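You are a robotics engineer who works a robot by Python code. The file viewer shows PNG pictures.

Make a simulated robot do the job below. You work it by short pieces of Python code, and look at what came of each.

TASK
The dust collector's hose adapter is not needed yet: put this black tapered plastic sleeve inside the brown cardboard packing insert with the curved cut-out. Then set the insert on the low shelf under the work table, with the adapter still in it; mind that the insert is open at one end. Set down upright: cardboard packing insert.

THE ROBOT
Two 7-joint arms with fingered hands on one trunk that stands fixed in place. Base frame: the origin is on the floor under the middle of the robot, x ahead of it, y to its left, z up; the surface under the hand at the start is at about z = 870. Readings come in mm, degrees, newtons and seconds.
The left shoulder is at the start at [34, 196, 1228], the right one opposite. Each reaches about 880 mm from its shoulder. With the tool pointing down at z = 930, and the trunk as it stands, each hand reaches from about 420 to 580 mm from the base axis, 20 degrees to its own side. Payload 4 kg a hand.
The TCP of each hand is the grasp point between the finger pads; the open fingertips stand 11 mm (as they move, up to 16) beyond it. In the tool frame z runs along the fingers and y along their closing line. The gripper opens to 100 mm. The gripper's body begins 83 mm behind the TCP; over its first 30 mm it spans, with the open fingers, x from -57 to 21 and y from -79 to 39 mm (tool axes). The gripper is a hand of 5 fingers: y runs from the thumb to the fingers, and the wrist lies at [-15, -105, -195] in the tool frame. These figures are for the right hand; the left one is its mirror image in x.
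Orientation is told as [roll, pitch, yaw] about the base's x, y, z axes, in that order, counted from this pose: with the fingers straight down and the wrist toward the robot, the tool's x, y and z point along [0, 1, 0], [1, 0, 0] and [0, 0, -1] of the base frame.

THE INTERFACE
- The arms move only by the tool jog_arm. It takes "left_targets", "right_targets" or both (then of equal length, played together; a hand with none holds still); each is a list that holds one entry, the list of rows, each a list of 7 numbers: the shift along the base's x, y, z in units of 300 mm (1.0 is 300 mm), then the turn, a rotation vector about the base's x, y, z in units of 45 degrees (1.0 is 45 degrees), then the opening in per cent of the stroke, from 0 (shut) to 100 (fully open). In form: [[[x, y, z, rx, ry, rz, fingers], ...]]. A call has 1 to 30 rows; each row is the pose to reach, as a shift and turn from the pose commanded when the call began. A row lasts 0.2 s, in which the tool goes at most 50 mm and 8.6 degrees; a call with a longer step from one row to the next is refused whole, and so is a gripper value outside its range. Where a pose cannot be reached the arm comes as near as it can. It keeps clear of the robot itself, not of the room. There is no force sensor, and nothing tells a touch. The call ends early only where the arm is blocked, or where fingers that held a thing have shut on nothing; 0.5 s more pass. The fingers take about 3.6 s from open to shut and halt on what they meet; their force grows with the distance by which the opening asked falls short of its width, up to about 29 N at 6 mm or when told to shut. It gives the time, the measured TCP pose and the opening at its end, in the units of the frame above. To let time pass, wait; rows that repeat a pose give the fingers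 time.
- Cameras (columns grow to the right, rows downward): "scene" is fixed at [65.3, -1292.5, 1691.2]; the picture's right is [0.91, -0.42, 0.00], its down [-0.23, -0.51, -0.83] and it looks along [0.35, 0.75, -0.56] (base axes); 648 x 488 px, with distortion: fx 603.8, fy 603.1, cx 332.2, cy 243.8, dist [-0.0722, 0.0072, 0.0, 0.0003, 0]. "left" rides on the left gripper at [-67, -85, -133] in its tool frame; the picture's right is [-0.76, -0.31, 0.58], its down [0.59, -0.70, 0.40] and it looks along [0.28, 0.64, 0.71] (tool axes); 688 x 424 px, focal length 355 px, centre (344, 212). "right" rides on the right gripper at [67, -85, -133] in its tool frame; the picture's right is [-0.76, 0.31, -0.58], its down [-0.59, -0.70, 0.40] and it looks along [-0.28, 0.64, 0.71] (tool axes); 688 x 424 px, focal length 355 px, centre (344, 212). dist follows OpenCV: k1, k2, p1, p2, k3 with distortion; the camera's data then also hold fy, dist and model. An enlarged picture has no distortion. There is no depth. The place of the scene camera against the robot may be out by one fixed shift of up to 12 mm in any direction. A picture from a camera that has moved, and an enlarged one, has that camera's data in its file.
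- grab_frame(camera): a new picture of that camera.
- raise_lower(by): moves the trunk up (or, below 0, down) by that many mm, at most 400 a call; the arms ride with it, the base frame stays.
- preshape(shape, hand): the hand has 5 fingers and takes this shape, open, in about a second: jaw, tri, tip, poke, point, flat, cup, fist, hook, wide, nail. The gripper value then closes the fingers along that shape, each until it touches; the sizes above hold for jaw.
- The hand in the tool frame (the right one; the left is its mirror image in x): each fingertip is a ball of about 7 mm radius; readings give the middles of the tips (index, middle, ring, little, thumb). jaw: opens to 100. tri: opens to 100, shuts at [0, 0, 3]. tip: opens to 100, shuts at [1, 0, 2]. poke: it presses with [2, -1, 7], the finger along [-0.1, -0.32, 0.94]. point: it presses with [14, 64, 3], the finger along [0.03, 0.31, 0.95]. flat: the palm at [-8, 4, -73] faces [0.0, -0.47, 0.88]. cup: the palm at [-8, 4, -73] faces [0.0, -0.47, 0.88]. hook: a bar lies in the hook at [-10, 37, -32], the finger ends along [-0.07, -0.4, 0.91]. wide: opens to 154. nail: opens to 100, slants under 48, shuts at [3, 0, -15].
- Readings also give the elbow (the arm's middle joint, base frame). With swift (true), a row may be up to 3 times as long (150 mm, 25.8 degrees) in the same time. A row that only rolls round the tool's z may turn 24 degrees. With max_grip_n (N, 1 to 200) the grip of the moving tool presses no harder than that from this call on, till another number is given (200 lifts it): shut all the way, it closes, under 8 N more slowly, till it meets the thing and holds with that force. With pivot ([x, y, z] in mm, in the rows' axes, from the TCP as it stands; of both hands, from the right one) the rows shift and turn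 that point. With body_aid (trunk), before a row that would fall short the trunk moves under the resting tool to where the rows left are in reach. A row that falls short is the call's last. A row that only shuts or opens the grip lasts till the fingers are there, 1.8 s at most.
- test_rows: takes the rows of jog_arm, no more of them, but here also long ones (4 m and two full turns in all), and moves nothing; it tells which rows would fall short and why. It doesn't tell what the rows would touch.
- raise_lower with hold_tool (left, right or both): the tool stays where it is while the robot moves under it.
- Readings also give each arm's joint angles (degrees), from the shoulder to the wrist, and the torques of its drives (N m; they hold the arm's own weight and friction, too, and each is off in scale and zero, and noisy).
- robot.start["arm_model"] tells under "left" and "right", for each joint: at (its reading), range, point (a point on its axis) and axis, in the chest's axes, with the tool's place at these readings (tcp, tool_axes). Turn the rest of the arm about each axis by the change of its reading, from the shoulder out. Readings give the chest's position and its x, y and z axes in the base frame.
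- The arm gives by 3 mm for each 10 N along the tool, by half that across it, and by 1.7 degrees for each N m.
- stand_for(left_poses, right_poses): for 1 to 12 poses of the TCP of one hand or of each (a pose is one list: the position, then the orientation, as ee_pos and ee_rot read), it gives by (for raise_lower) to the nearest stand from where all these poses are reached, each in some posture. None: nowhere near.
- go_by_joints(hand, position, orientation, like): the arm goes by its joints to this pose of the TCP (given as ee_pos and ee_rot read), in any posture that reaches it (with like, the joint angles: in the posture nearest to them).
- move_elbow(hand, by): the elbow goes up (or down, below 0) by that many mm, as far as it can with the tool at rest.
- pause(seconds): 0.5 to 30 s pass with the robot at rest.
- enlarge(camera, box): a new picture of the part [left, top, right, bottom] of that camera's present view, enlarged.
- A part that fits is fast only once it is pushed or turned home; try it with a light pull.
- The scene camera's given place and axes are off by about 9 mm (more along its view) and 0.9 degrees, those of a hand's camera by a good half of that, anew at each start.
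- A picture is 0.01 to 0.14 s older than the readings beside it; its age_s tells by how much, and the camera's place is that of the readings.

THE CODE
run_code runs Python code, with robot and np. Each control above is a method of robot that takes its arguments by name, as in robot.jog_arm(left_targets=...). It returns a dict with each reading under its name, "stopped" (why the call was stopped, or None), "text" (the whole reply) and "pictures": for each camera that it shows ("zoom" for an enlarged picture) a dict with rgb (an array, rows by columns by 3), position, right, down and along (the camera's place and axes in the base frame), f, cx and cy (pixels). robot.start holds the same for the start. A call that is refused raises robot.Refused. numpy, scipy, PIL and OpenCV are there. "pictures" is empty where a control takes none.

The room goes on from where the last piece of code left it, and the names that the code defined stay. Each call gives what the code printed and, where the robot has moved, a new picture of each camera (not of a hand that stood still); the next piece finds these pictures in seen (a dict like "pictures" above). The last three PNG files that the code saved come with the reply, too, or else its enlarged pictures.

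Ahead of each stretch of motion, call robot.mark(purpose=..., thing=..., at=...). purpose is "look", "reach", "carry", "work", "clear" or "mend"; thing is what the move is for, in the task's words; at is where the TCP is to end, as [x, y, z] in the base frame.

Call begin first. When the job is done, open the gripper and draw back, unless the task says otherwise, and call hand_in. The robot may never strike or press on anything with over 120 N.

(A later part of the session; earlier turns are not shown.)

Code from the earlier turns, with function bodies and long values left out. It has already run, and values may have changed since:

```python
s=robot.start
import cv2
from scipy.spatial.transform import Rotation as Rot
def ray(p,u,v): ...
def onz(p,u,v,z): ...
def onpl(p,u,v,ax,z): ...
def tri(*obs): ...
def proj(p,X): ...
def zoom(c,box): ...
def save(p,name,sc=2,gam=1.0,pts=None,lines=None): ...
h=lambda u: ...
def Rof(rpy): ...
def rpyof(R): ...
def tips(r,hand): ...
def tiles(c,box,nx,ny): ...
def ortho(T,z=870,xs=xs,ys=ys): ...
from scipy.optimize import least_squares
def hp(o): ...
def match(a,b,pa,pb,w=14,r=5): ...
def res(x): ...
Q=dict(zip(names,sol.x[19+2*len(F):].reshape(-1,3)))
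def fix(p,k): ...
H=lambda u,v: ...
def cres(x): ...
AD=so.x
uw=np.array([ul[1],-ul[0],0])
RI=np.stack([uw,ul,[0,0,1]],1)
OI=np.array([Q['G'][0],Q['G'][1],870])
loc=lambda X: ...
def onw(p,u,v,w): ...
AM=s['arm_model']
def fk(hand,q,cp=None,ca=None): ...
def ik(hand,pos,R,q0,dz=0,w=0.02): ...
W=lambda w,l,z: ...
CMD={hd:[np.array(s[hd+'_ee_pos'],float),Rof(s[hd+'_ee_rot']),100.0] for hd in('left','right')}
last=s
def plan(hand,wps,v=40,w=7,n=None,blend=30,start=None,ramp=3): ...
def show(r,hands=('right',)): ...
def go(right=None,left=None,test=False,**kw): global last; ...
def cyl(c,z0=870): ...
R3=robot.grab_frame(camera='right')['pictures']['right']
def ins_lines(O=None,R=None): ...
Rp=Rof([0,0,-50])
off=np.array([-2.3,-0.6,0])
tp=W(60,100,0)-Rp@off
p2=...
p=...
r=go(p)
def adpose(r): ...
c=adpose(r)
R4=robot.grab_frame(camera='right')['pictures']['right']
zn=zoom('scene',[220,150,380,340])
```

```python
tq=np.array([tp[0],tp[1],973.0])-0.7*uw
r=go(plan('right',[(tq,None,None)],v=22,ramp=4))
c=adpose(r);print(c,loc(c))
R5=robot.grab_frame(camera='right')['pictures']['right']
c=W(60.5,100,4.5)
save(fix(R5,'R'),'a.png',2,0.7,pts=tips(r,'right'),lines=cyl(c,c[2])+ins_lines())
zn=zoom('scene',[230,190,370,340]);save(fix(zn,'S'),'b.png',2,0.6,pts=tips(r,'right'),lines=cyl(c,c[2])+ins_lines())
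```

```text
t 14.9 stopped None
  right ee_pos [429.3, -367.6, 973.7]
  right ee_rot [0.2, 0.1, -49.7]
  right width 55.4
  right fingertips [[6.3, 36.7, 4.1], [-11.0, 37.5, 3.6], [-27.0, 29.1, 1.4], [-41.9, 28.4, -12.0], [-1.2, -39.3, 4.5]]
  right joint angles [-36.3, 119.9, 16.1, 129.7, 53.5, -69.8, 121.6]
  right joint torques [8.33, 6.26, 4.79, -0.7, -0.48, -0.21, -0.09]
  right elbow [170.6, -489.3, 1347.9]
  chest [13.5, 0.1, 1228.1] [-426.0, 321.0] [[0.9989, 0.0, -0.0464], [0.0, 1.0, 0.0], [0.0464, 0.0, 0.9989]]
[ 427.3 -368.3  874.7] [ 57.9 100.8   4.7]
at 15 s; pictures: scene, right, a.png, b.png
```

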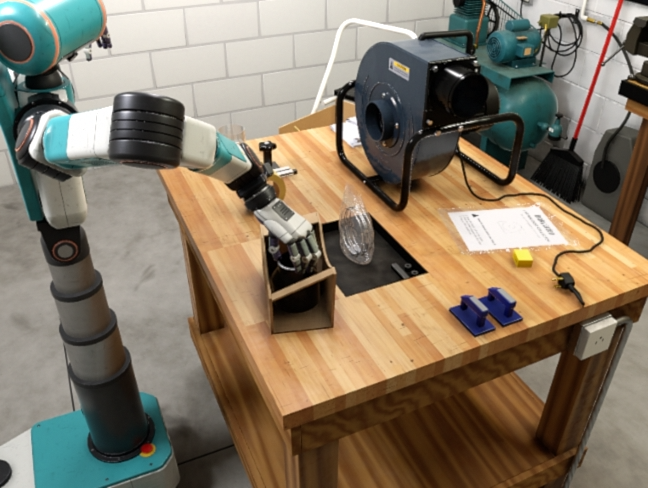

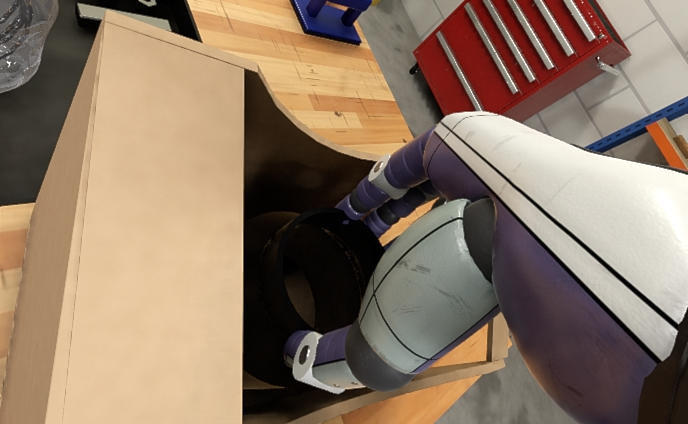

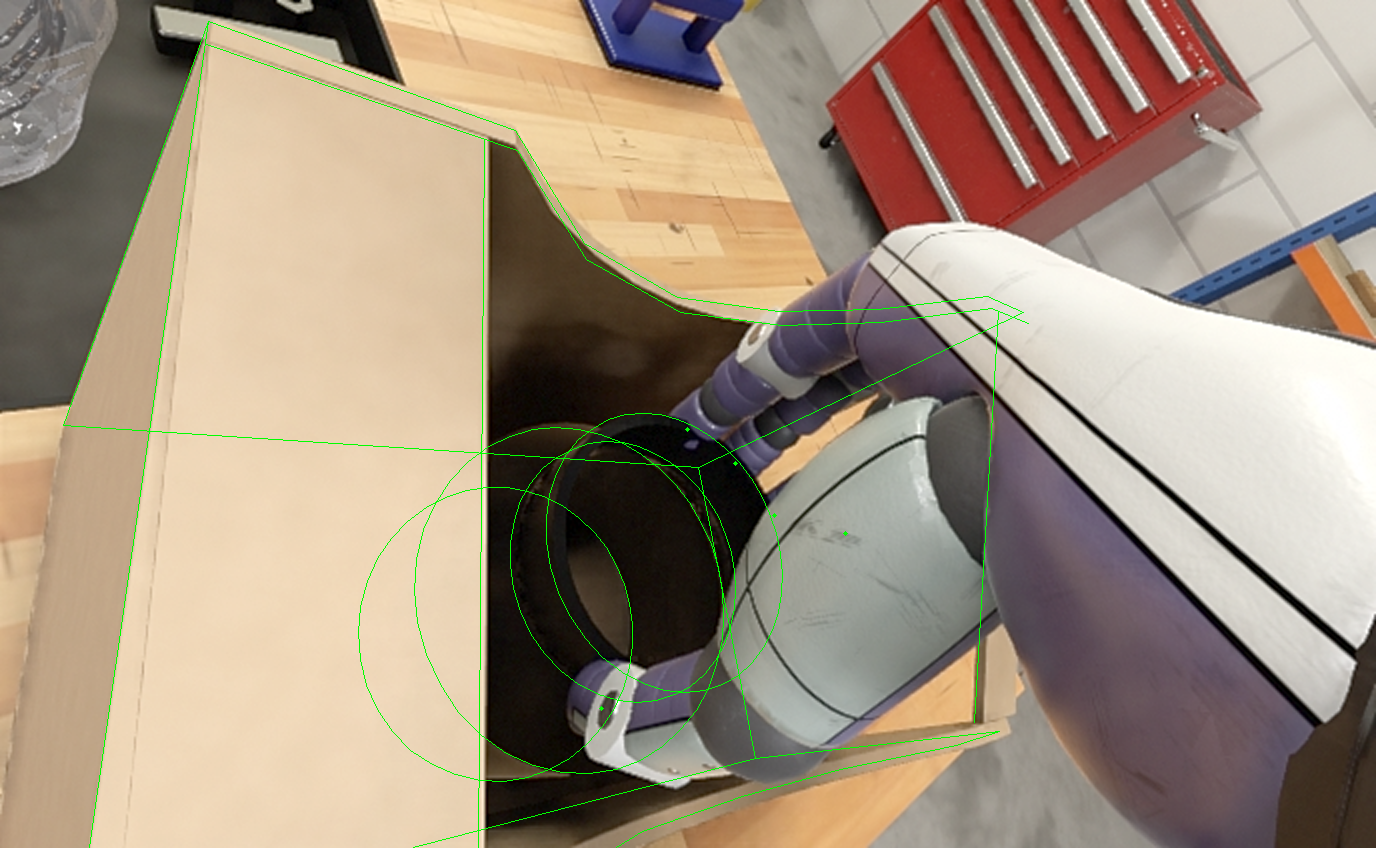

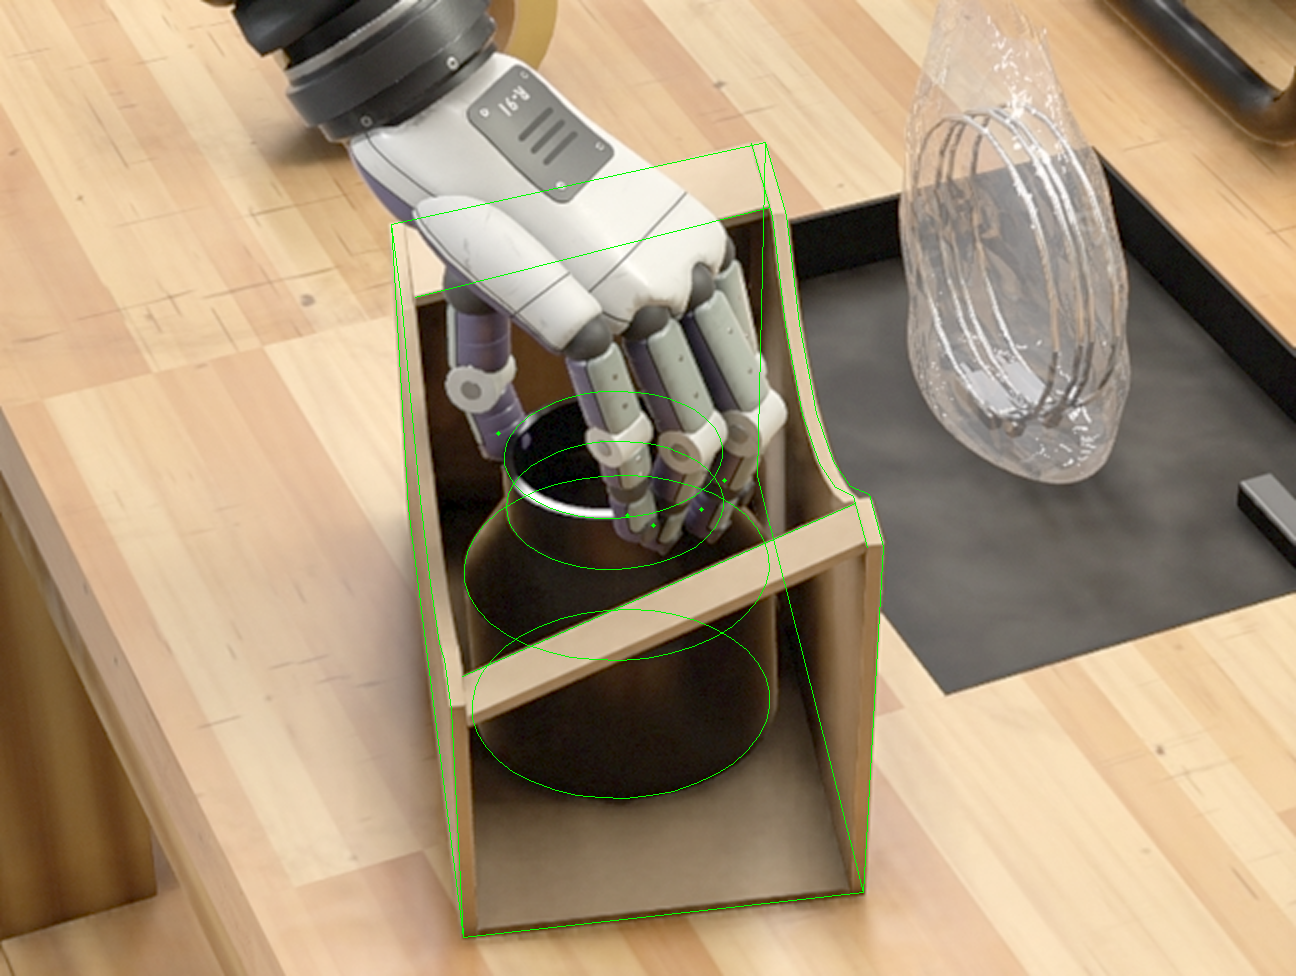

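```python
robot.mark(purpose='clear',thing='hose adapter',at=(tq+[0,0,45]).round().tolist())
st=[CMD['right'][0],CMD['right'][1],76.]
p=plan('right',[(tq+[0,0,45],None,76)],v=22,ramp=2,start=st)
r=go(([[0,0,0,0,0,0,76]]+p[0],p[1]))
YI=np.degrees(np.arctan2(uw[1],uw[0]))
robot.mark(purpose='reach',thing='cardboard packing insert',at=W(122,98,93).round().tolist())
p=plan('right',[(W(95,98,156),[0,8,-34],48),(W(123,98,145),[0,20,YI],17)],v=12,w=4.2,ramp=2,blend=8)
print(len(p[0]))
r=go(p)
print(loc(tips(r,'right')))
R6=robot.grab_frame(camera='right')['pictures']['right']
save(fix(R6,'R'),'a.png',2,0.7,pts=tips(r,'right'),lines=cyl(c,c[2])+ins_lines())
zn=zoom('scene',[250,185,370,300]);save(fix(zn,'S'),'b.png',2,0.6,pts=tips(r,'right'),lines=cyl(c,c[2])[3:]+ins_lines())
```

```text
t 17.2 stopped None
  right ee_pos [428.8, -367.4, 1018.3]
  right ee_rot [0.2, 0.1, -49.7]
  right width 77.7
  right fingertips [[5.4, 45.5, 3.2], [-10.4, 45.5, 3.8], [-26.8, 46.1, 1.2], [-42.6, 45.6, -15.5], [-0.2, -45.9, 3.6]]
  right joint angles [-27.6, 119.0, 15.8, 130.8, 60.4, -72.6, 115.6]
  right joint torques [7.63, 7.07, 4.99, -1.35, -0.45, -0.14, -0.12]
  right elbow [146.7, -492.4, 1365.5]
  chest [13.4, 0.2, 1228.1] [-426.0, 321.0] [[0.9989, 0.0, -0.0462], [0.0, 1.0, -0.0001], [0.0462, 0.0001, 0.9989]]
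11
t 19.9 stopped None
  right ee_pos [487.7, -387.5, 1016.9]
  right ee_rot [0.3, 19.8, -15.0]
  right width 17.6
  right fingertips [[6.4, 14.4, 3.6], [-11.0, 14.2, 4.2], [-27.4, 15.9, -0.3], [-43.4, 19.3, -11.7], [-0.2, -15.2, 2.2]]
  right joint angles [-36.5, 120.0, 22.9, 102.1, 96.6, -53.8, 45.6]
  right joint torques [9.5, 7.07, 5.32, -1.63, -0.21, 0.37, -0.06]
  right elbow [167.9, -484.2, 1351.8]
  chest [13.4, 0.2, 1228.1] [-426.0, 321.0] [[0.9989, 0.0, -0.0463], [0.0, 1.0, -0.0001], [0.0463, 0.0001, 0.9989]]
[[133.5 104.7 138.7]
 [133.2  87.3 138.1]
 [136.3  70.9 141.7]
 [143.5  54.8 151.2]
 [106.1  97.9 150. ]]
at 20 s; pictures: scene, right, a.png, b.png
```

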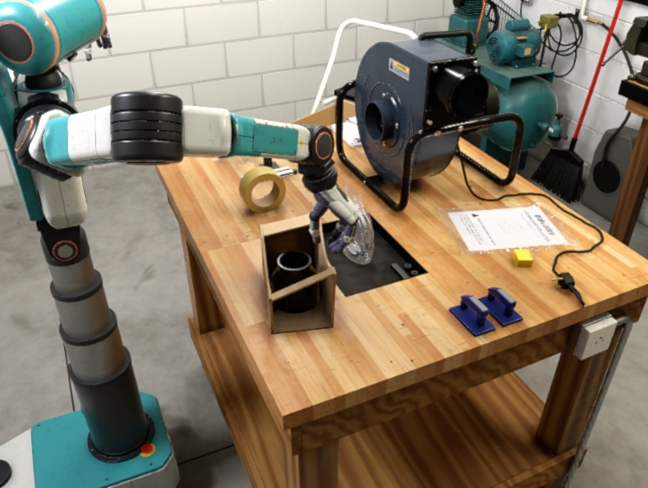

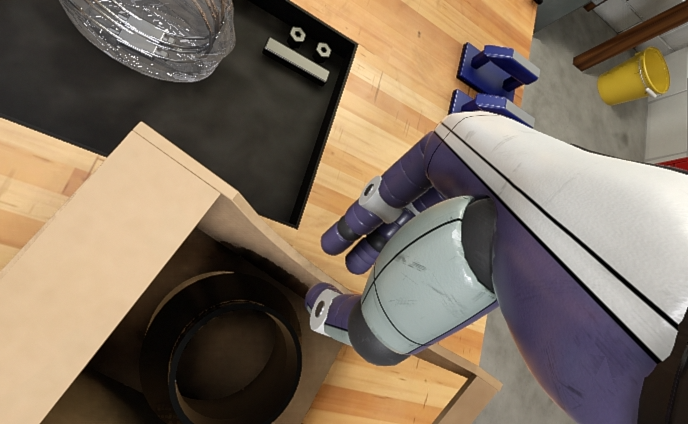

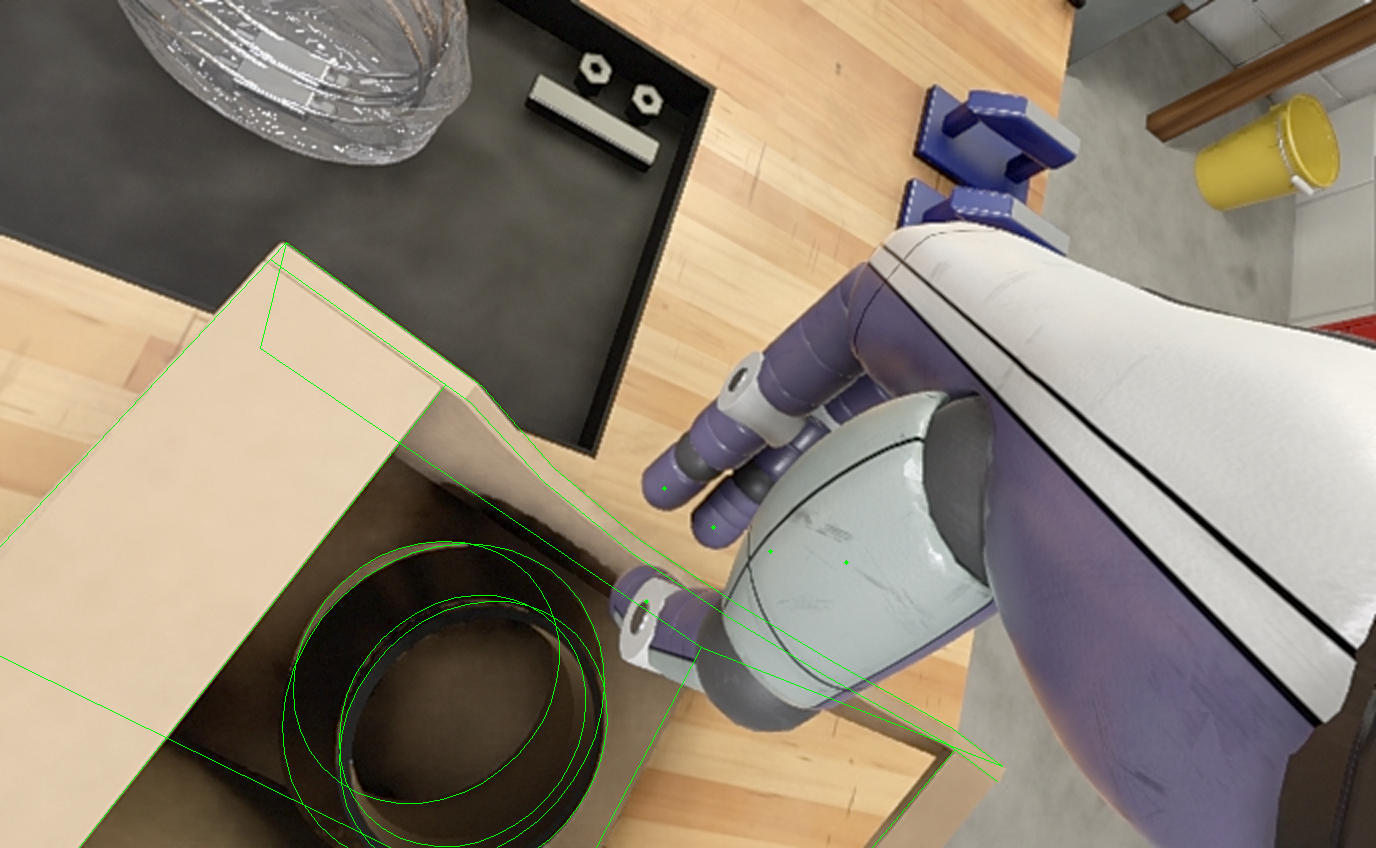

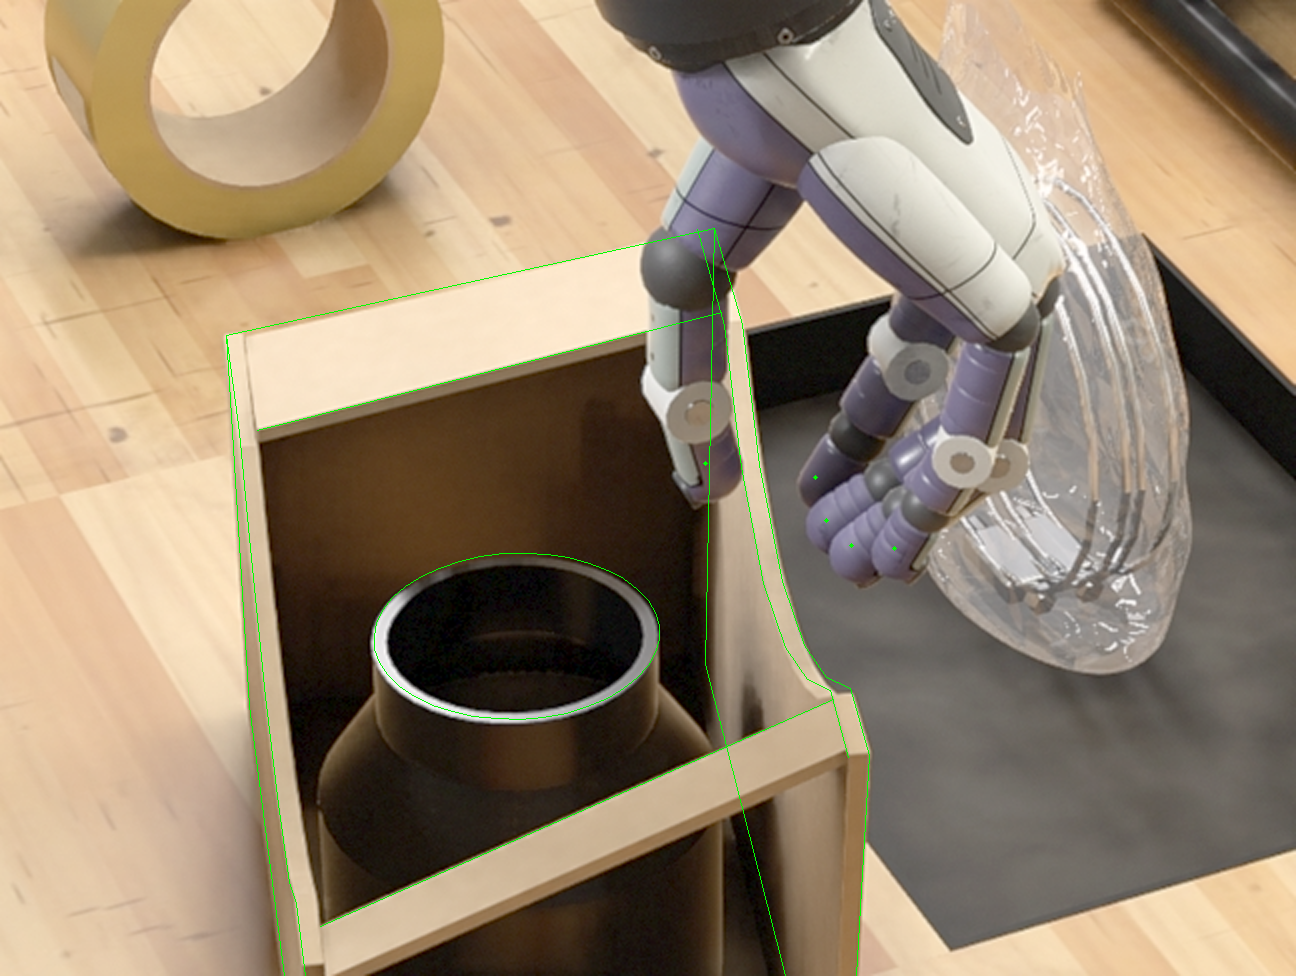

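```python
def jac(q,cp):
    p,T,_=fk('right',q,cp);J=np.zeros((6,7))
    for i in range(7):
        d=np.zeros(7);d[i]=0.01;p2,T2,_=fk('right',q+d,cp);J[:,i]=np.r_[p2-p,200*Rot.from_matrix(T2@T.T).as_rotvec()]/0.01
    return p,T,J
def track(q,pos,R,dz=0,N=25):
    cp=np.array(s['chest position'])+[0,0,dz];q=np.array(q,float);rg=np.array(AM['right']['range'])
    p0,T0,_=fk('right',q,cp);rv=Rot.from_matrix(R@T0.T).as_rotvec();Qs=[]
    for u in np.linspace(0,1,N+1)[1:]:
        pt=p0+(np.array(pos)-p0)*u;Rt=Rot.from_rotvec(rv*u).as_matrix()@T0
        for _ in range(2):
            p,T,J=jac(q,cp);e=np.r_[pt-p,200*Rot.from_matrix(Rt@T.T).as_rotvec()]
            dq=np.linalg.pinv(J)@e;bad=(q+dq<rg[:,0])|(q+dq>rg[:,1])
            if bad.any():J[:,bad]=0;dq=np.linalg.pinv(J)@e
            q=np.clip(q+dq,rg[:,0],rg[:,1])
        Qs.append(q.copy())
    return q,fk('right',q,cp)[2],Qs
print(track([46.0,120.3,-20.6,109.8,115.7,-69.2,7.7],[399,-88,1030],Rof([0,0,30]))[0],'real -43.2, 138.1, 40.1, 140.1, 53.9, -40.5, 82.9')
print(track([-12.6,120.1,18.1,128.4,75.7,-78.6,103.0],[429,-368,973],Rof([0,0,-50]))[0],'real -36.3, 119.9, 16.1, 129.7, 53.5, -69.8, 121.6')
print(track([-51.6,138.2,40.7,139.5,43.7,-43.1,88.0],[429,-368,1118],Rof([0,0,-50]))[0],'real -12.6, 120.1, 18.1, 128.4, 75.7, -78.6, 103.0')
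print(track([-27.6,119.0,15.8,130.8,60.4,-72.6,115.6],[488,-387,1017],Rof([0,20,-15]))[0],'real -36.5, 120.0, 22.9, 102.1, 96.6, -53.8, 45.6')
def swivel(q,dz,n=14,step=12):
    cp=np.array(s['chest position'])+[0,0,dz];q=np.array(q,float);p0,T0,pts=fk('right',q,cp);out=[];prev=None
    for k in range(n*4):
        p,T,J=jac(q,cp);v=np.linalg.svd(J)[2][-1]
        if prev is None:
            if fk('right',q+v,cp)[2][3,2]>fk('right',q,cp)[2][3,2]:v=-v
        elif v@prev<0:v=-v
        prev=v;q=q+v*step/4
        p,T,J=jac(q,cp);q=q+np.linalg.pinv(J)@np.r_[p0-p,200*Rot.from_matrix(T0@T.T).as_rotvec()]
        if k%4==3:out.append((q.copy(),fk('right',q,cp)[2]))
    return out
q=np.array(last['right_joint angles'])
for nm,p_,r_,dz in[('pinch',W(124.7,98,86),[0,20,YI],0),('back',[205,-520,1000],[0,20,-10],0),('down',[205,-470,380],[0,20,0],-400),('in',[490,-330,320],[0,20,0],-400)]:
    q,pts,_=track(q,p_,Rof(r_),dz);print(nm,q,'elb',pts[3],'wr',pts[5])
    for a,b in swivel(q,dz,9,28):print('     ',a,b[3])
```

```text
[-41.7 139.6  37.9 139.7  52.8 -38.6  84.4] real -43.2, 138.1, 40.1, 140.1, 53.9, -40.5, 82.9
[-36.8 120.5  16.3 129.4  53.8 -69.8 122.1] real -36.3, 119.9, 16.1, 129.7, 53.5, -69.8, 121.6
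[-18.2 114.1  26.7 128.3  73.4 -85.2 101.4] real -12.6, 120.1, 18.1, 128.4, 75.7, -78.6, 103.0
[-37.  120.2  23.4 101.8  96.9 -54.2  45.4] real -36.5, 120.0, 22.9, 102.1, 96.6, -53.8, 45.6
pinch [-45.7 121.9  22.6 100.2  92.9 -46.   49. ] elb [ 194.4 -481.4 1334.1] wr [ 456.1 -394.6 1175.2]
      [-57.3 113.3  42.1 100.2  84.8 -56.8  48.7] [ 178.2 -503.1 1285.9]
      [-72.8 109.   63.  100.2  79.6 -64.3  47.5] [ 169.6 -511.7 1249.2]
      [-89.7 107.5  84.1 100.2  75.6 -70.   46.2] [ 164.6 -514.4 1219.5]
      [-106.8  107.9  105.2  100.2   71.8  -75.4   44.5] [ 161.4 -513.7 1191.1]
      [-123.3  110.5  126.2  100.2   67.3  -81.4   42.2] [ 159.6 -508.9 1158.5]
      [-137.5  116.5  146.8  100.2   60.9  -89.4   38.4] [ 160.4 -495.8 1115.3]
      [-146.4  127.   164.9  100.2   50.9  -99.6   31.4] [ 167.8 -465.4 1060.6]
      [-149.1  140.1  179.   100.2   37.2 -109.5   20.9] [ 184.8 -415.7 1010.2]
      [-147.8  153.1  190.3  100.2   21.2 -116.4    7.6] [ 208.8 -356.   978.6]
back [ 35.8 132.9 -69.  124.8 108.  -33.7   3.1] elb [ -74.5 -466.7 1412.1] wr [ 170.7 -529.2 1219.2]
      [ 55.5 128.8 -75.7 124.8  97.8 -47.8   8. ] [-115.6 -482.  1349.8]
      [ 76.8 126.5 -84.6 124.8  90.8 -61.8   9.3] [-139.2 -489.9 1279.9]
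      [ 98.4 126.4 -94.2 124.8  84.9 -75.5   8.8] [-144.9 -490.4 1207.8]
      [ 119.9  128.4 -103.3  124.8   78.9  -89.4    6.8] [-132.7 -483.4 1134.8]
      [ 140.7  132.6 -110.6  124.8   71.7 -104.     2.9] [-100.2 -468.1 1063.8]
      [ 160.   138.4 -115.1  124.8   62.1 -118.7   -3.8] [ -47.  -444.5 1003. ]
      [ 176.7  144.8 -116.6  124.8   49.  -131.6  -14.5] [  19.  -416.2  963.3]
      [ 190.   150.4 -116.1  124.8   32.4 -140.4  -29.2] [  82.7 -389.4  947.2]
      [ 200.6  154.9 -114.6  124.8   13.9 -144.8  -46.1] [ 137.2 -366.9  947.5]
down [ 34.3 102.7 -90.2 117.7  45.  -20.7  46.9] elb [   8.9 -537.6  866.8] wr [ 172.9 -485.   599.2]
      [  54.3  103.4 -106.6  117.7   50.3  -24.3   38.4] [ -12.4 -536.7  852.8]
      [  74.7  105.7 -122.5  117.7   54.4  -29.1   30.2] [ -37.1 -533.4  833.4]
      [  95.1  111.1 -136.2  117.7   57.5  -36.5   21. ] [ -69.7 -523.9  801.6]
      [ 113.8  121.  -144.3  117.7   58.2  -48.2   10.1] [-108.9 -499.3  746.5]
      [ 129.2  134.5 -145.2  117.7   55.5  -62.9   -1.4] [-135.3 -453.1  672.1]
      [ 142.4  148.5 -141.5  117.7   49.7  -77.7  -13.4] [-131.4 -391.7  596.9]
      [ 155.   161.3 -135.   117.7   41.1  -90.9  -26.4] [ -95.6 -326.2  536.1]
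      [ 167.7  172.1 -126.6  117.7   30.2 -101.2  -40.7] [ -36.1 -267.2  498.1]
      [ 180.8  180.2 -116.9  117.7   17.5 -107.9  -56.3] [  35.7 -221.7  484.4]
in [ 50.5  55.3 -78.   83.   57.5 -50.3  36. ] elb [ 200.2 -461.4  685.2] wr [ 457.9 -345.   539.2]
      [ 37.   52.  -56.7  83.   51.5 -57.9  29.3] [ 177.6 -450.8  646.5]
      [ 26.   45.  -36.2  83.   43.9 -65.9  21.1] [ 156.9 -426.2  603.4]
      [ 19.1  34.5 -17.5  83.   34.1 -73.9  10.6] [ 142.6 -383.1  560.1]
      [ 16.8  21.9  -0.9  83.   22.2 -80.4  -1.8] [ 140.6 -323.8  526.6]
      [ 18.4   9.   14.5  83.    9.  -84.2 -15.5] [ 153.3 -257.2  510.9]
      [ 23.3  -3.   30.   83.   -4.4 -84.7 -29.4] [ 178.9 -193.5  515.9]
      [ 31.1 -12.9  46.4  83.  -17.3 -82.2 -42.8] [ 213.5 -141.   539.7]
      [ 41.5 -19.8  64.   83.  -29.  -77.  -55. ] [ 251.9 -105.4  577.8]
      [ 53.6 -23.2  82.7  83.  -39.4 -69.9 -65.9] [289.7 -88.7 624.8]
at 20 s; pictures: none, as the robot has not moved
```

```python
tg=CMD['right'][0]+1.7*uw+[0,0,-59]
p=plan('right',[(tg,None,17)],v=16,ramp=2)
r=go(p);print(loc(tips(r,'right')))
zn=zoom('scene',[250,200,370,340]);save(fix(zn,'S'),'a.png',2,0.6,pts=tips(r,'right'),lines=cyl(c,c[2])[3:]+ins_lines())
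t_=loc(tips(r,'right'))
if not r['stopped'] and t_[4,2]<95:
    CMD['right'][2]=0.
    r=go(([[0,0,0,0,0,0,0]]*2,CMD['right']),max_grip_n=200);print(loc(tips(r,'right')))
    R7=robot.grab_frame(camera='right')['pictures']['right'];r7=r
    save(fix(R7,'R'),'c.png',2,0.7,pts=tips(r,'right'),lines=cyl(c,c[2])[3:]+ins_lines())
    zn=zoom('scene',[250,200,370,340]);save(fix(zn,'S'),'b.png',2,0.6,pts=tips(r,'right'),lines=cyl(c,c[2])[3:]+ins_lines())
```

```text
t 21.4 stopped None
  right ee_pos [491.0, -387.5, 957.9]
  right ee_rot [0.2, 19.9, -15.1]
  right width 15.8
  right fingertips [[6.4, 14.4, 3.6], [-11.5, 16.2, 4.5], [-26.9, 16.4, -0.1], [-42.5, 17.9, -11.7], [-0.7, -16.0, 3.0]]
  right joint angles [-44.9, 121.4, 22.3, 101.0, 92.5, -46.1, 49.2]
  right joint torques [9.28, 6.31, 5.18, -1.63, -0.19, 0.37, -0.06]
  right elbow [192.8, -482.8, 1333.3]
  chest [13.5, 0.1, 1228.1] [-426.0, 321.0] [[0.9989, 0.0, -0.0463], [0.0, 1.0, 0.0], [0.0463, 0.0, 0.9989]]
[[136.7 105.5  79.6]
 [138.1  87.6  78.1]
 [139.9  72.2  82.3]
 [145.3  56.6  92.7]
 [108.3  98.3  90.5]]
t 23.4 stopped None
  right ee_pos [489.0, -388.0, 956.3]
  right ee_rot [0.2, 19.6, -15.0]
  right width 0.0
  right fingertips [[6.3, 6.1, 1.5], [-12.7, 4.9, 3.0], [-27.2, 2.2, 0.7], [-43.0, 4.5, -13.4], [0.4, -9.3, 1.8]]
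  right joint angles [-44.9, 121.3, 22.2, 101.1, 92.2, -45.9, 49.3]
  right joint torques [10.11, 5.85, 5.38, -1.7, -0.15, 0.36, -0.05]
  right elbow [193.6, -482.6, 1336.3]
  chest [13.4, -0.0, 1228.1] [-426.0, 321.0] [[0.9989, 0.0, -0.0463], [0.0, 1.0, 0.0001], [0.0463, -0.0001, 0.9989]]
[[127.8 104.4  82.9]
 [126.2  85.4  81.8]
 [124.5  70.8  84.8]
 [131.5  55.   97.3]
 [113.2  98.4  87.7]]
at 23 s; pictures: scene, right, a.png, c.png, b.png
```

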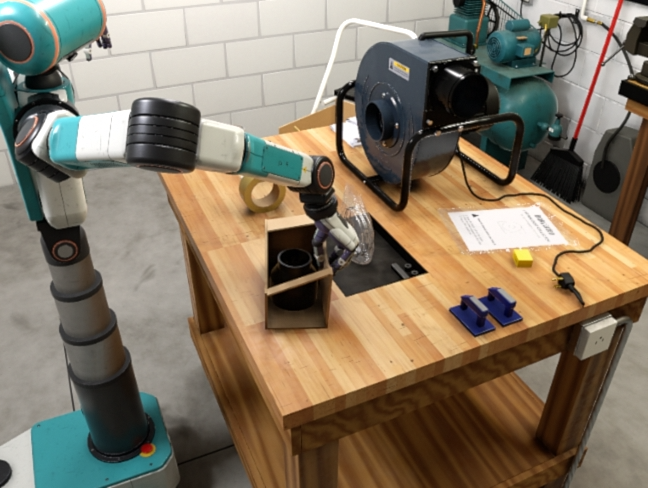

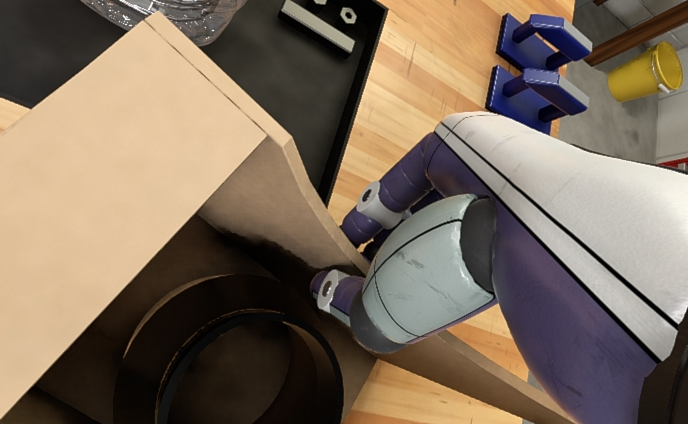

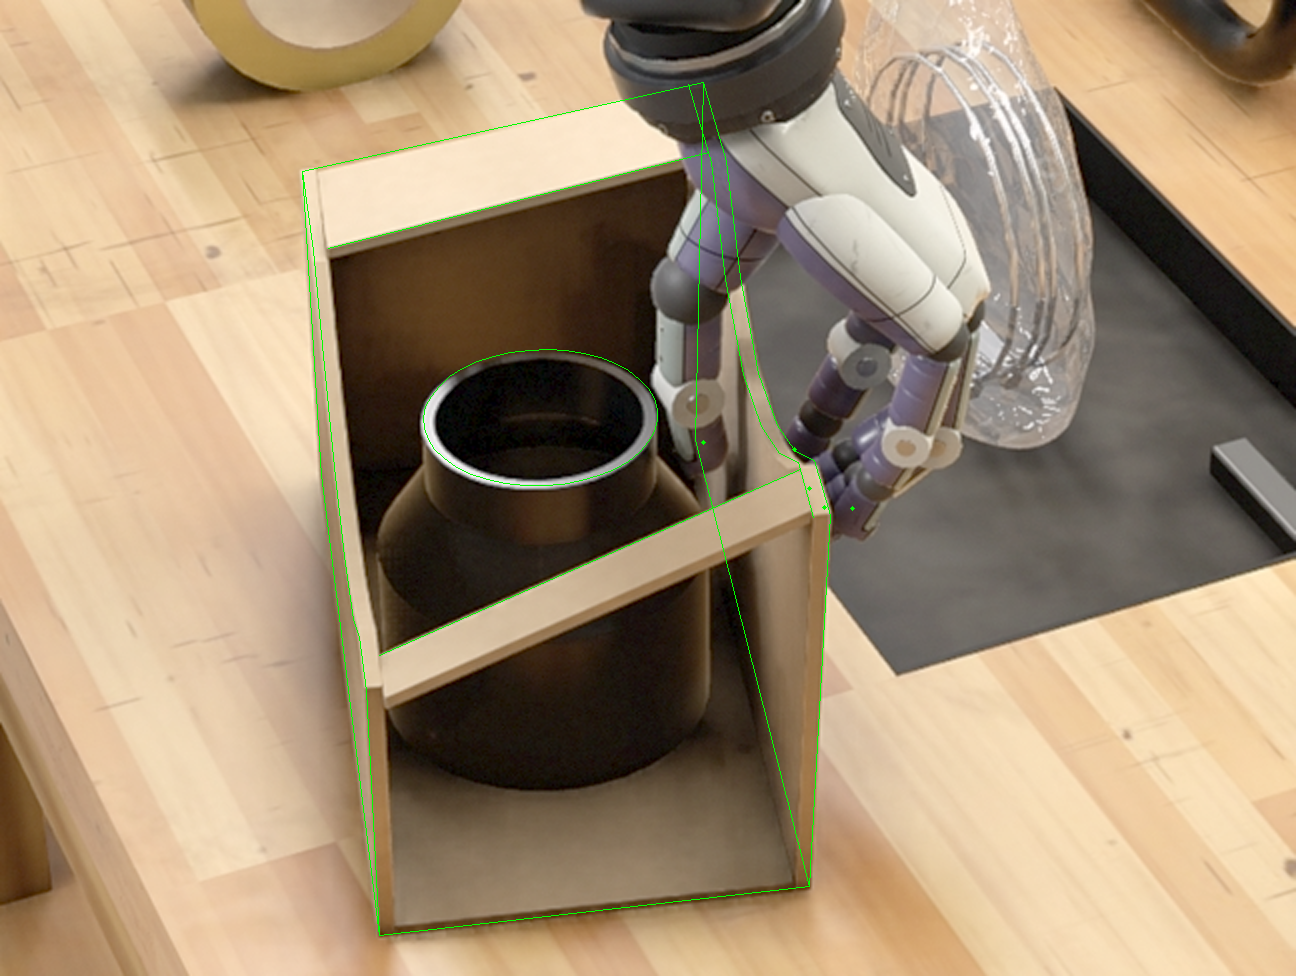

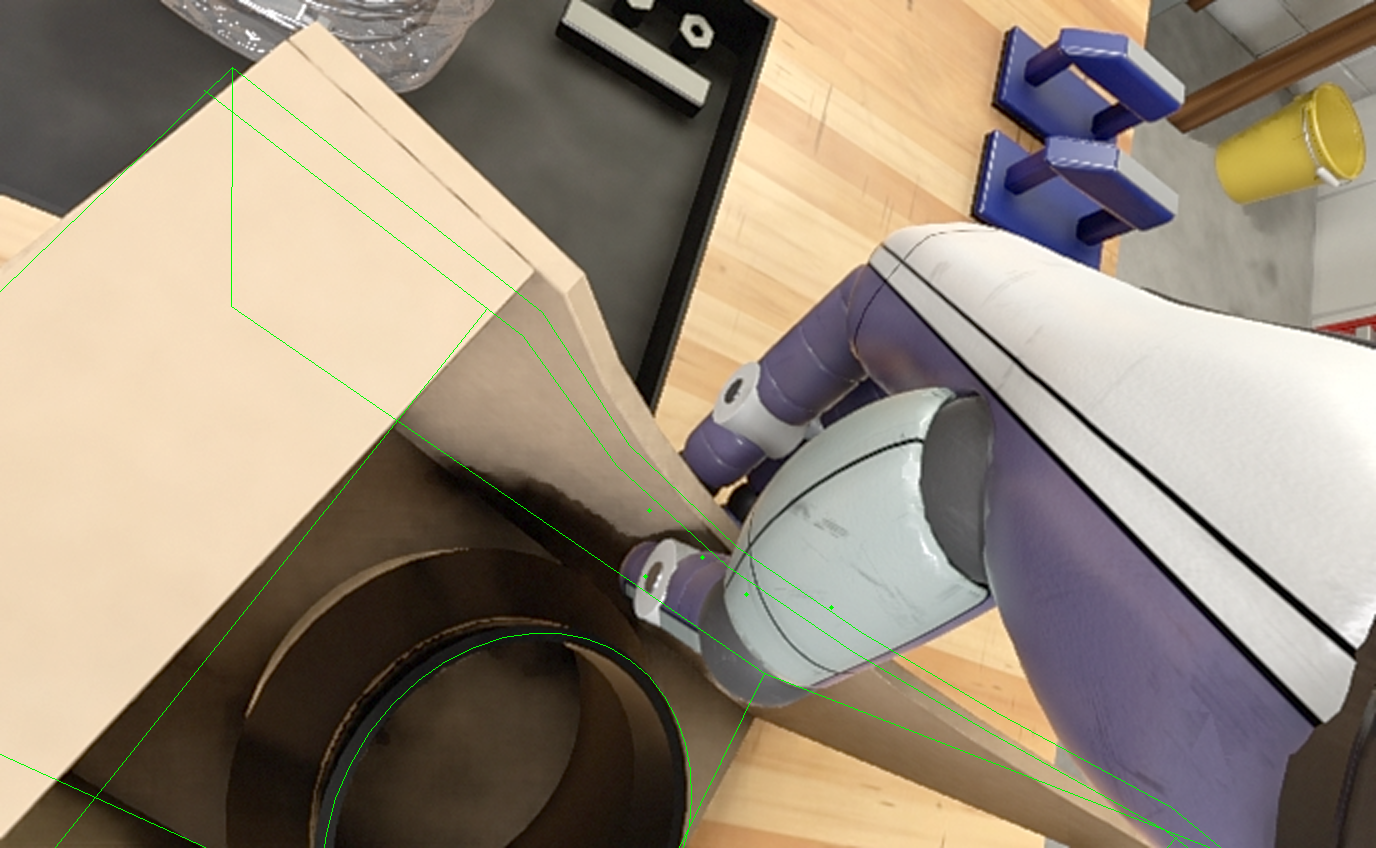

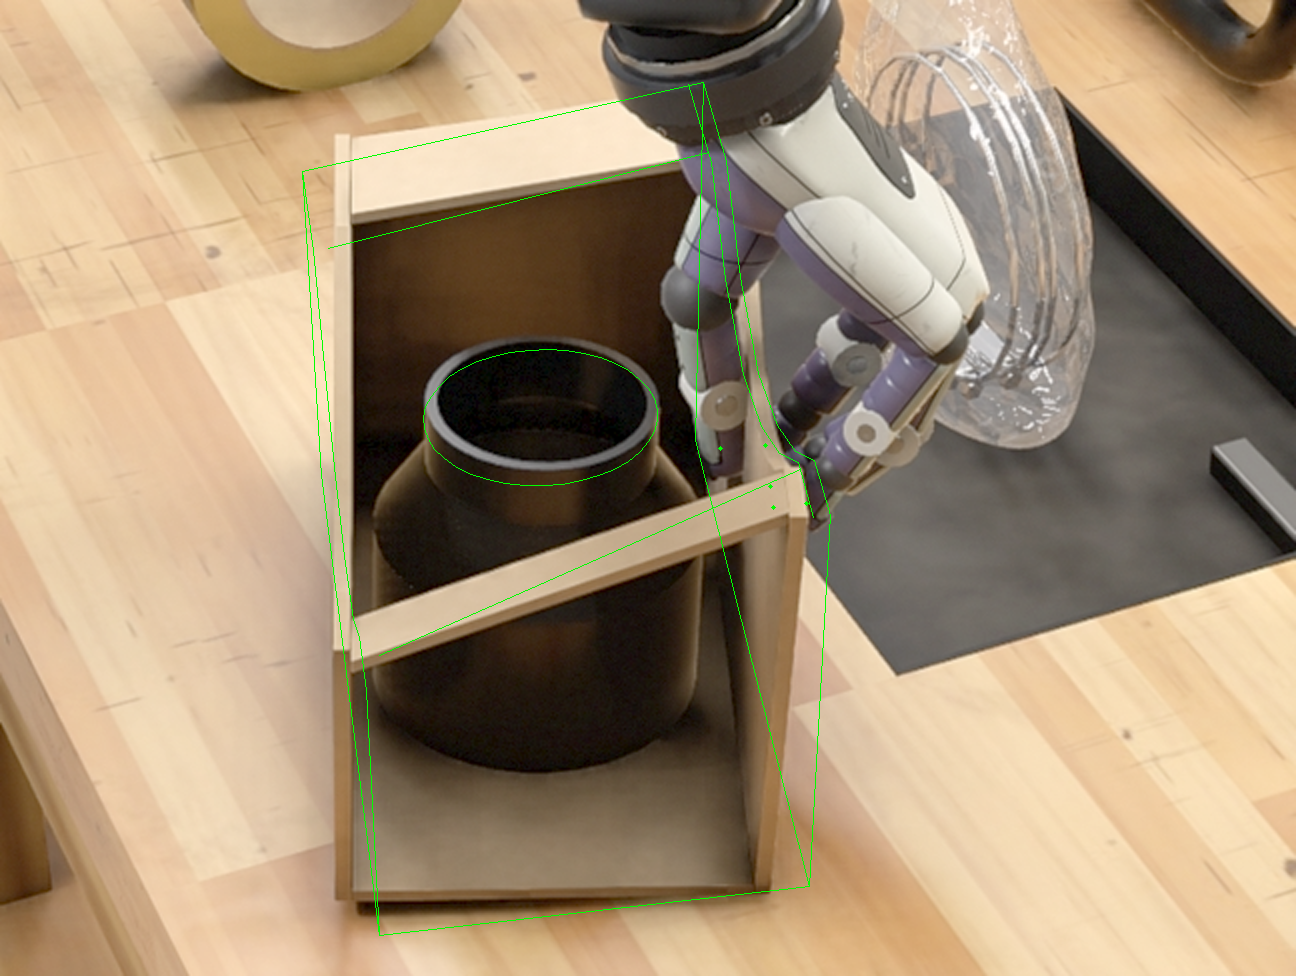

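```python
LM={k:loc(Q[k]) for k in Q};LM['K']=np.array([124,1,0.]);LM['M']=np.array([0,223,0.]);LM['G']=np.array([0,0,0.])
def fitins(ob,O0=None,R0_=None):
    O0=OI if O0 is None else O0;R0_=RI if R0_ is None else R0_
    def f(x):
        R=Rot.from_rotvec(x[3:]).as_matrix()@R0_;r=[]
        for p,d in ob:
            for k,uv in d.items():
                o,dd=ray(p,*H(*uv));v=x[:3]+R@LM[k]-o;r+=list(v-dd*(v@dd))
        return r
    so=least_squares(f,np.r_[O0,0,0,0]);R=Rot.from_rotvec(so.x[3:]).as_matrix()@R0_
    print('O',so.x[:3],'rpy',Rot.from_matrix(R).as_euler('xyz',degrees=True),'res',np.abs(so.fun).max().round(1))
    print('bottom corners',so.x[:3]+np.array([[0,0,0],[124,0,0],[124,223,0],[0,223,0]])@R.T)
    return so.x[:3],R
O1,RI1=fitins([(fix(zn,'S'),dict(A=(335,135),C=(352,214),E=(807,517),F=(333,650),G=(335,898),K=(770,891),I=(783,470),J=(351,618))),(fix(R7,'R'),dict(B=(317,21),D=(534,271)))])
```

```text
O [ 336.2 -438.8  877.4] rpy [ -0.1   2.7 -20. ] res 0.5
bottom corners [[ 336.2 -438.8  877.4]
 [ 452.5 -481.2  871.5]
 [ 528.8 -271.6  871.1]
 [ 412.4 -229.3  877. ]]
at 23 s; pictures: none, as the robot has not moved
```

```python
robot.mark(purpose='carry',thing='cardboard packing insert with the hose adapter',at=[500,-330,320])
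Rg=CMD['right'][1].copy();Pg=CMD['right'][0].copy()
dR=Rot.from_rotvec(RI1[:,0]*np.radians(-3)).as_matrix()
r=go(plan('right',[(Pg+[0,0,45],dR@Rg,0)],v=12,ramp=2))
# insert in the commanded tool frame
T_O=Rg.T@(O1-Pg);T_R=Rg.T@RI1
def insnow(c=None):
    c=c or CMD['right'];return c[0]+c[1]@T_O,c[1]@T_R
R8=robot.grab_frame(camera='right')['pictures']['right']
save(fix(R8,'R'),'a.png',2,0.7,lines=ins_lines(*insnow()))
zn=zoom('scene',[250,185,370,335]);save(fix(zn,'S'),'b.png',2,0.6,pts=tips(r,'right'),lines=ins_lines(*insnow()))
```

```text
t 24.7 stopped None
  right ee_pos [490.4, -389.2, 1002.2]
  right ee_rot [-3.2, 20.1, -16.0]
  right width 0.0
  right fingertips [[7.0, 7.3, 2.1], [-10.0, 4.6, 2.8], [-26.6, 0.5, -0.4], [-42.9, 3.2, -13.2], [2.7, -8.4, 1.9]]
  right joint angles [-39.1, 122.9, 22.3, 101.8, 94.7, -52.9, 47.9]
  right joint torques [10.28, 6.58, 5.52, -1.76, -0.15, 0.22, -0.07]
  right elbow [185.6, -478.8, 1357.3]
  chest [13.4, -0.0, 1228.1] [-426.0, 321.0] [[0.9989, 0.0, -0.0463], [0.0, 1.0, 0.0001], [0.0463, -0.0001, 0.9989]]
at 25 s; pictures: scene, right, a.png, b.png
```

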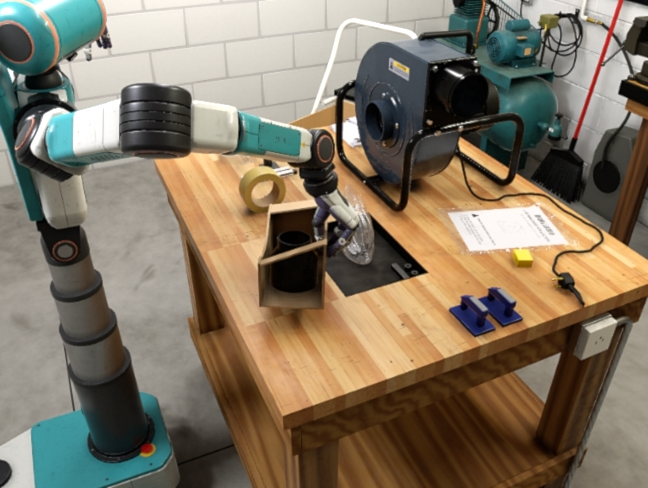

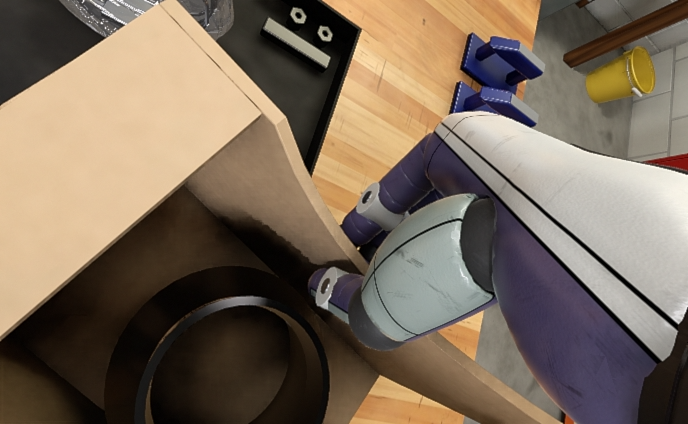

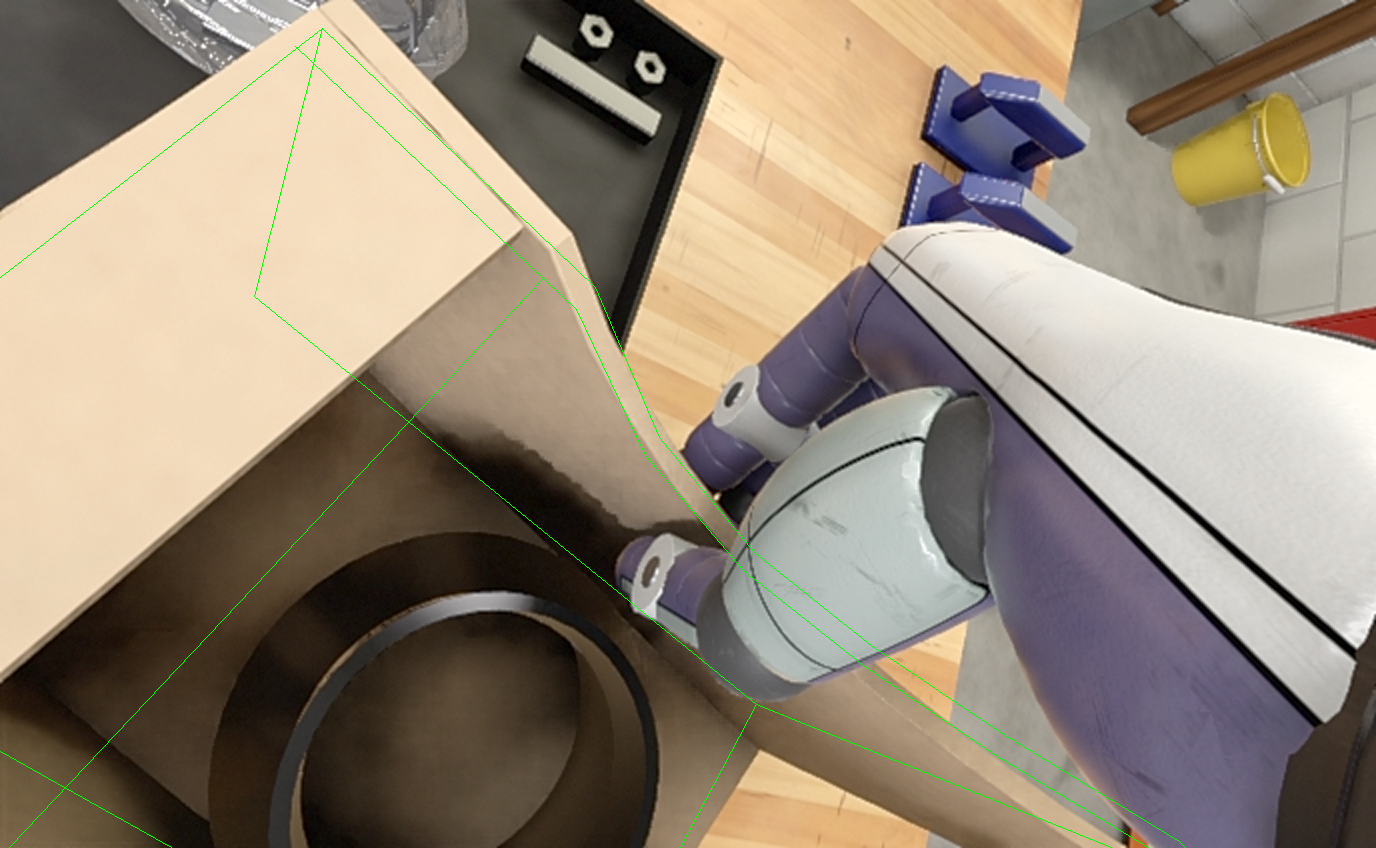

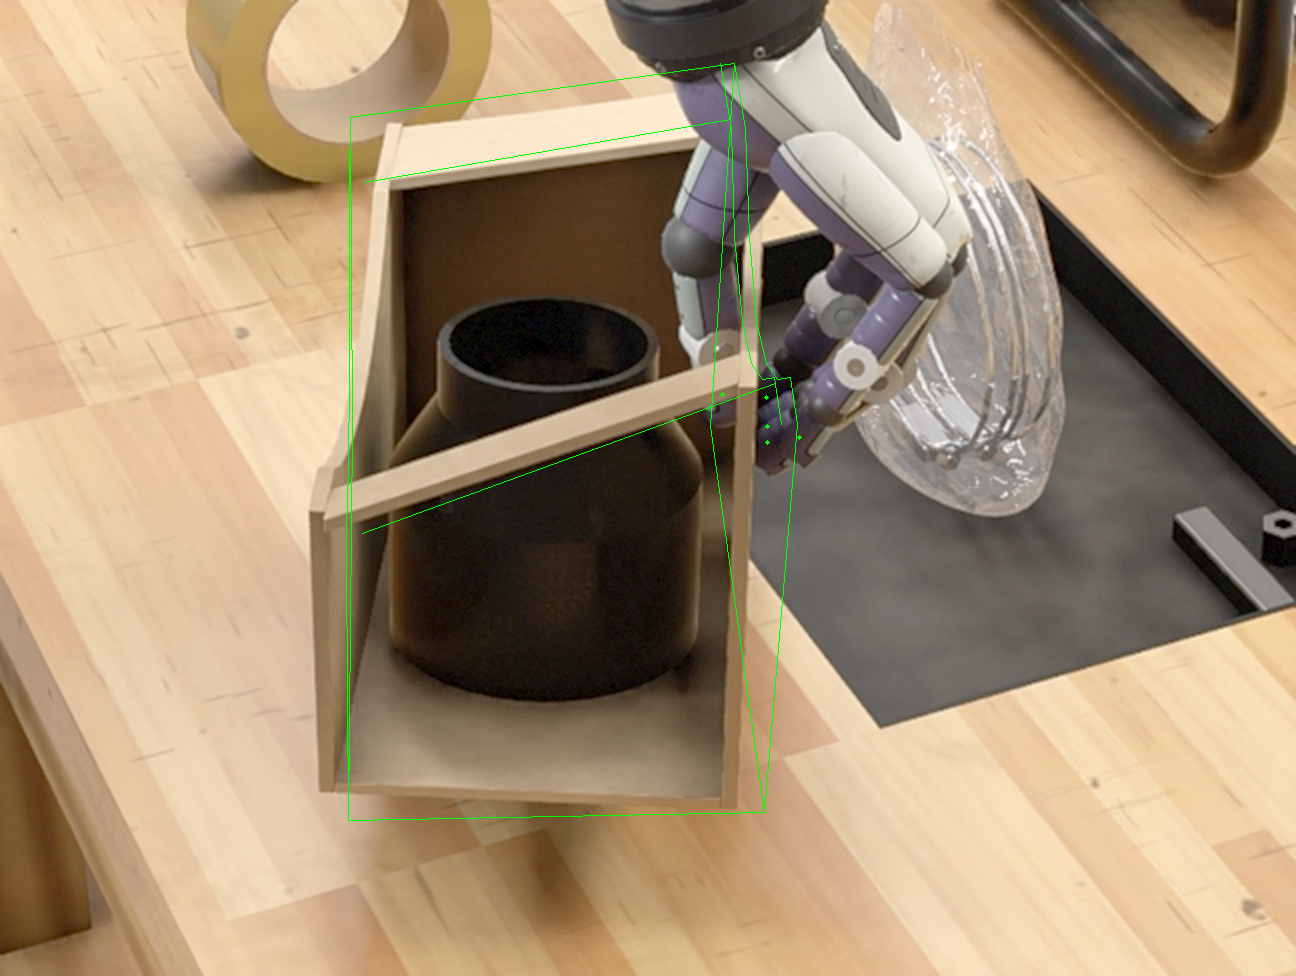

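```python
O2,RI2=fitins([(fix(zn,'S'),dict(A=(387,124),C=(391,181),E=(756,385),F=(309,513),G=(320,790),K=(737,808),I=(742,353),J=(331,488))),(fix(R8,'R'),dict(D=(523,226)))])
import time
time.sleep(1.5)
g=robot.grab_frame(camera='right');R9=g['pictures']['right'];print(g['text'])
def flow(a,b,pts):
    A=cv2.cvtColor(a['rgb'],cv2.COLOR_RGB2GRAY);B=cv2.cvtColor(b['rgb'],cv2.COLOR_RGB2GRAY);p0=np.array(pts,np.float32).reshape(-1,1,2)
    p1,st,_=cv2.calcOpticalFlowPyrLK(A,B,p0,None,winSize=(15,15));return (p1-p0).reshape(-1,2)
print(flow(R8,R9,[(261,113),(379,375),(186,185)]))
save(fix(R9,'R'),'a.png',2,0.7,lines=ins_lines(O2,RI2))
zn=zoom('scene',[250,185,370,335]);save(fix(zn,'S'),'b.png',2,0.6,lines=ins_lines(O2,RI2))
print((tips(last,'right')-O2)@RI2)
```

```text
O [ 330.3 -431.9  932.4] rpy [ -7.8   1.9 -25.8] res 0.9
bottom corners [[ 330.3 -431.9  932.4]
 [ 441.8 -485.9  928.2]
 [ 537.2 -286.6  898. ]
 [ 425.7 -232.6  902.1]]
taken
[[ 0.  -0.2]
 [ 0.1  0.2]
 [ 0.4 -0.6]]
[[128.  105.6  84.4]
 [128.5  88.4  83.2]
 [128.7  71.2  86.2]
 [138.1  55.6  96.5]
 [114.2  98.2  88.8]]
at 25 s; pictures: a.png, b.png
```

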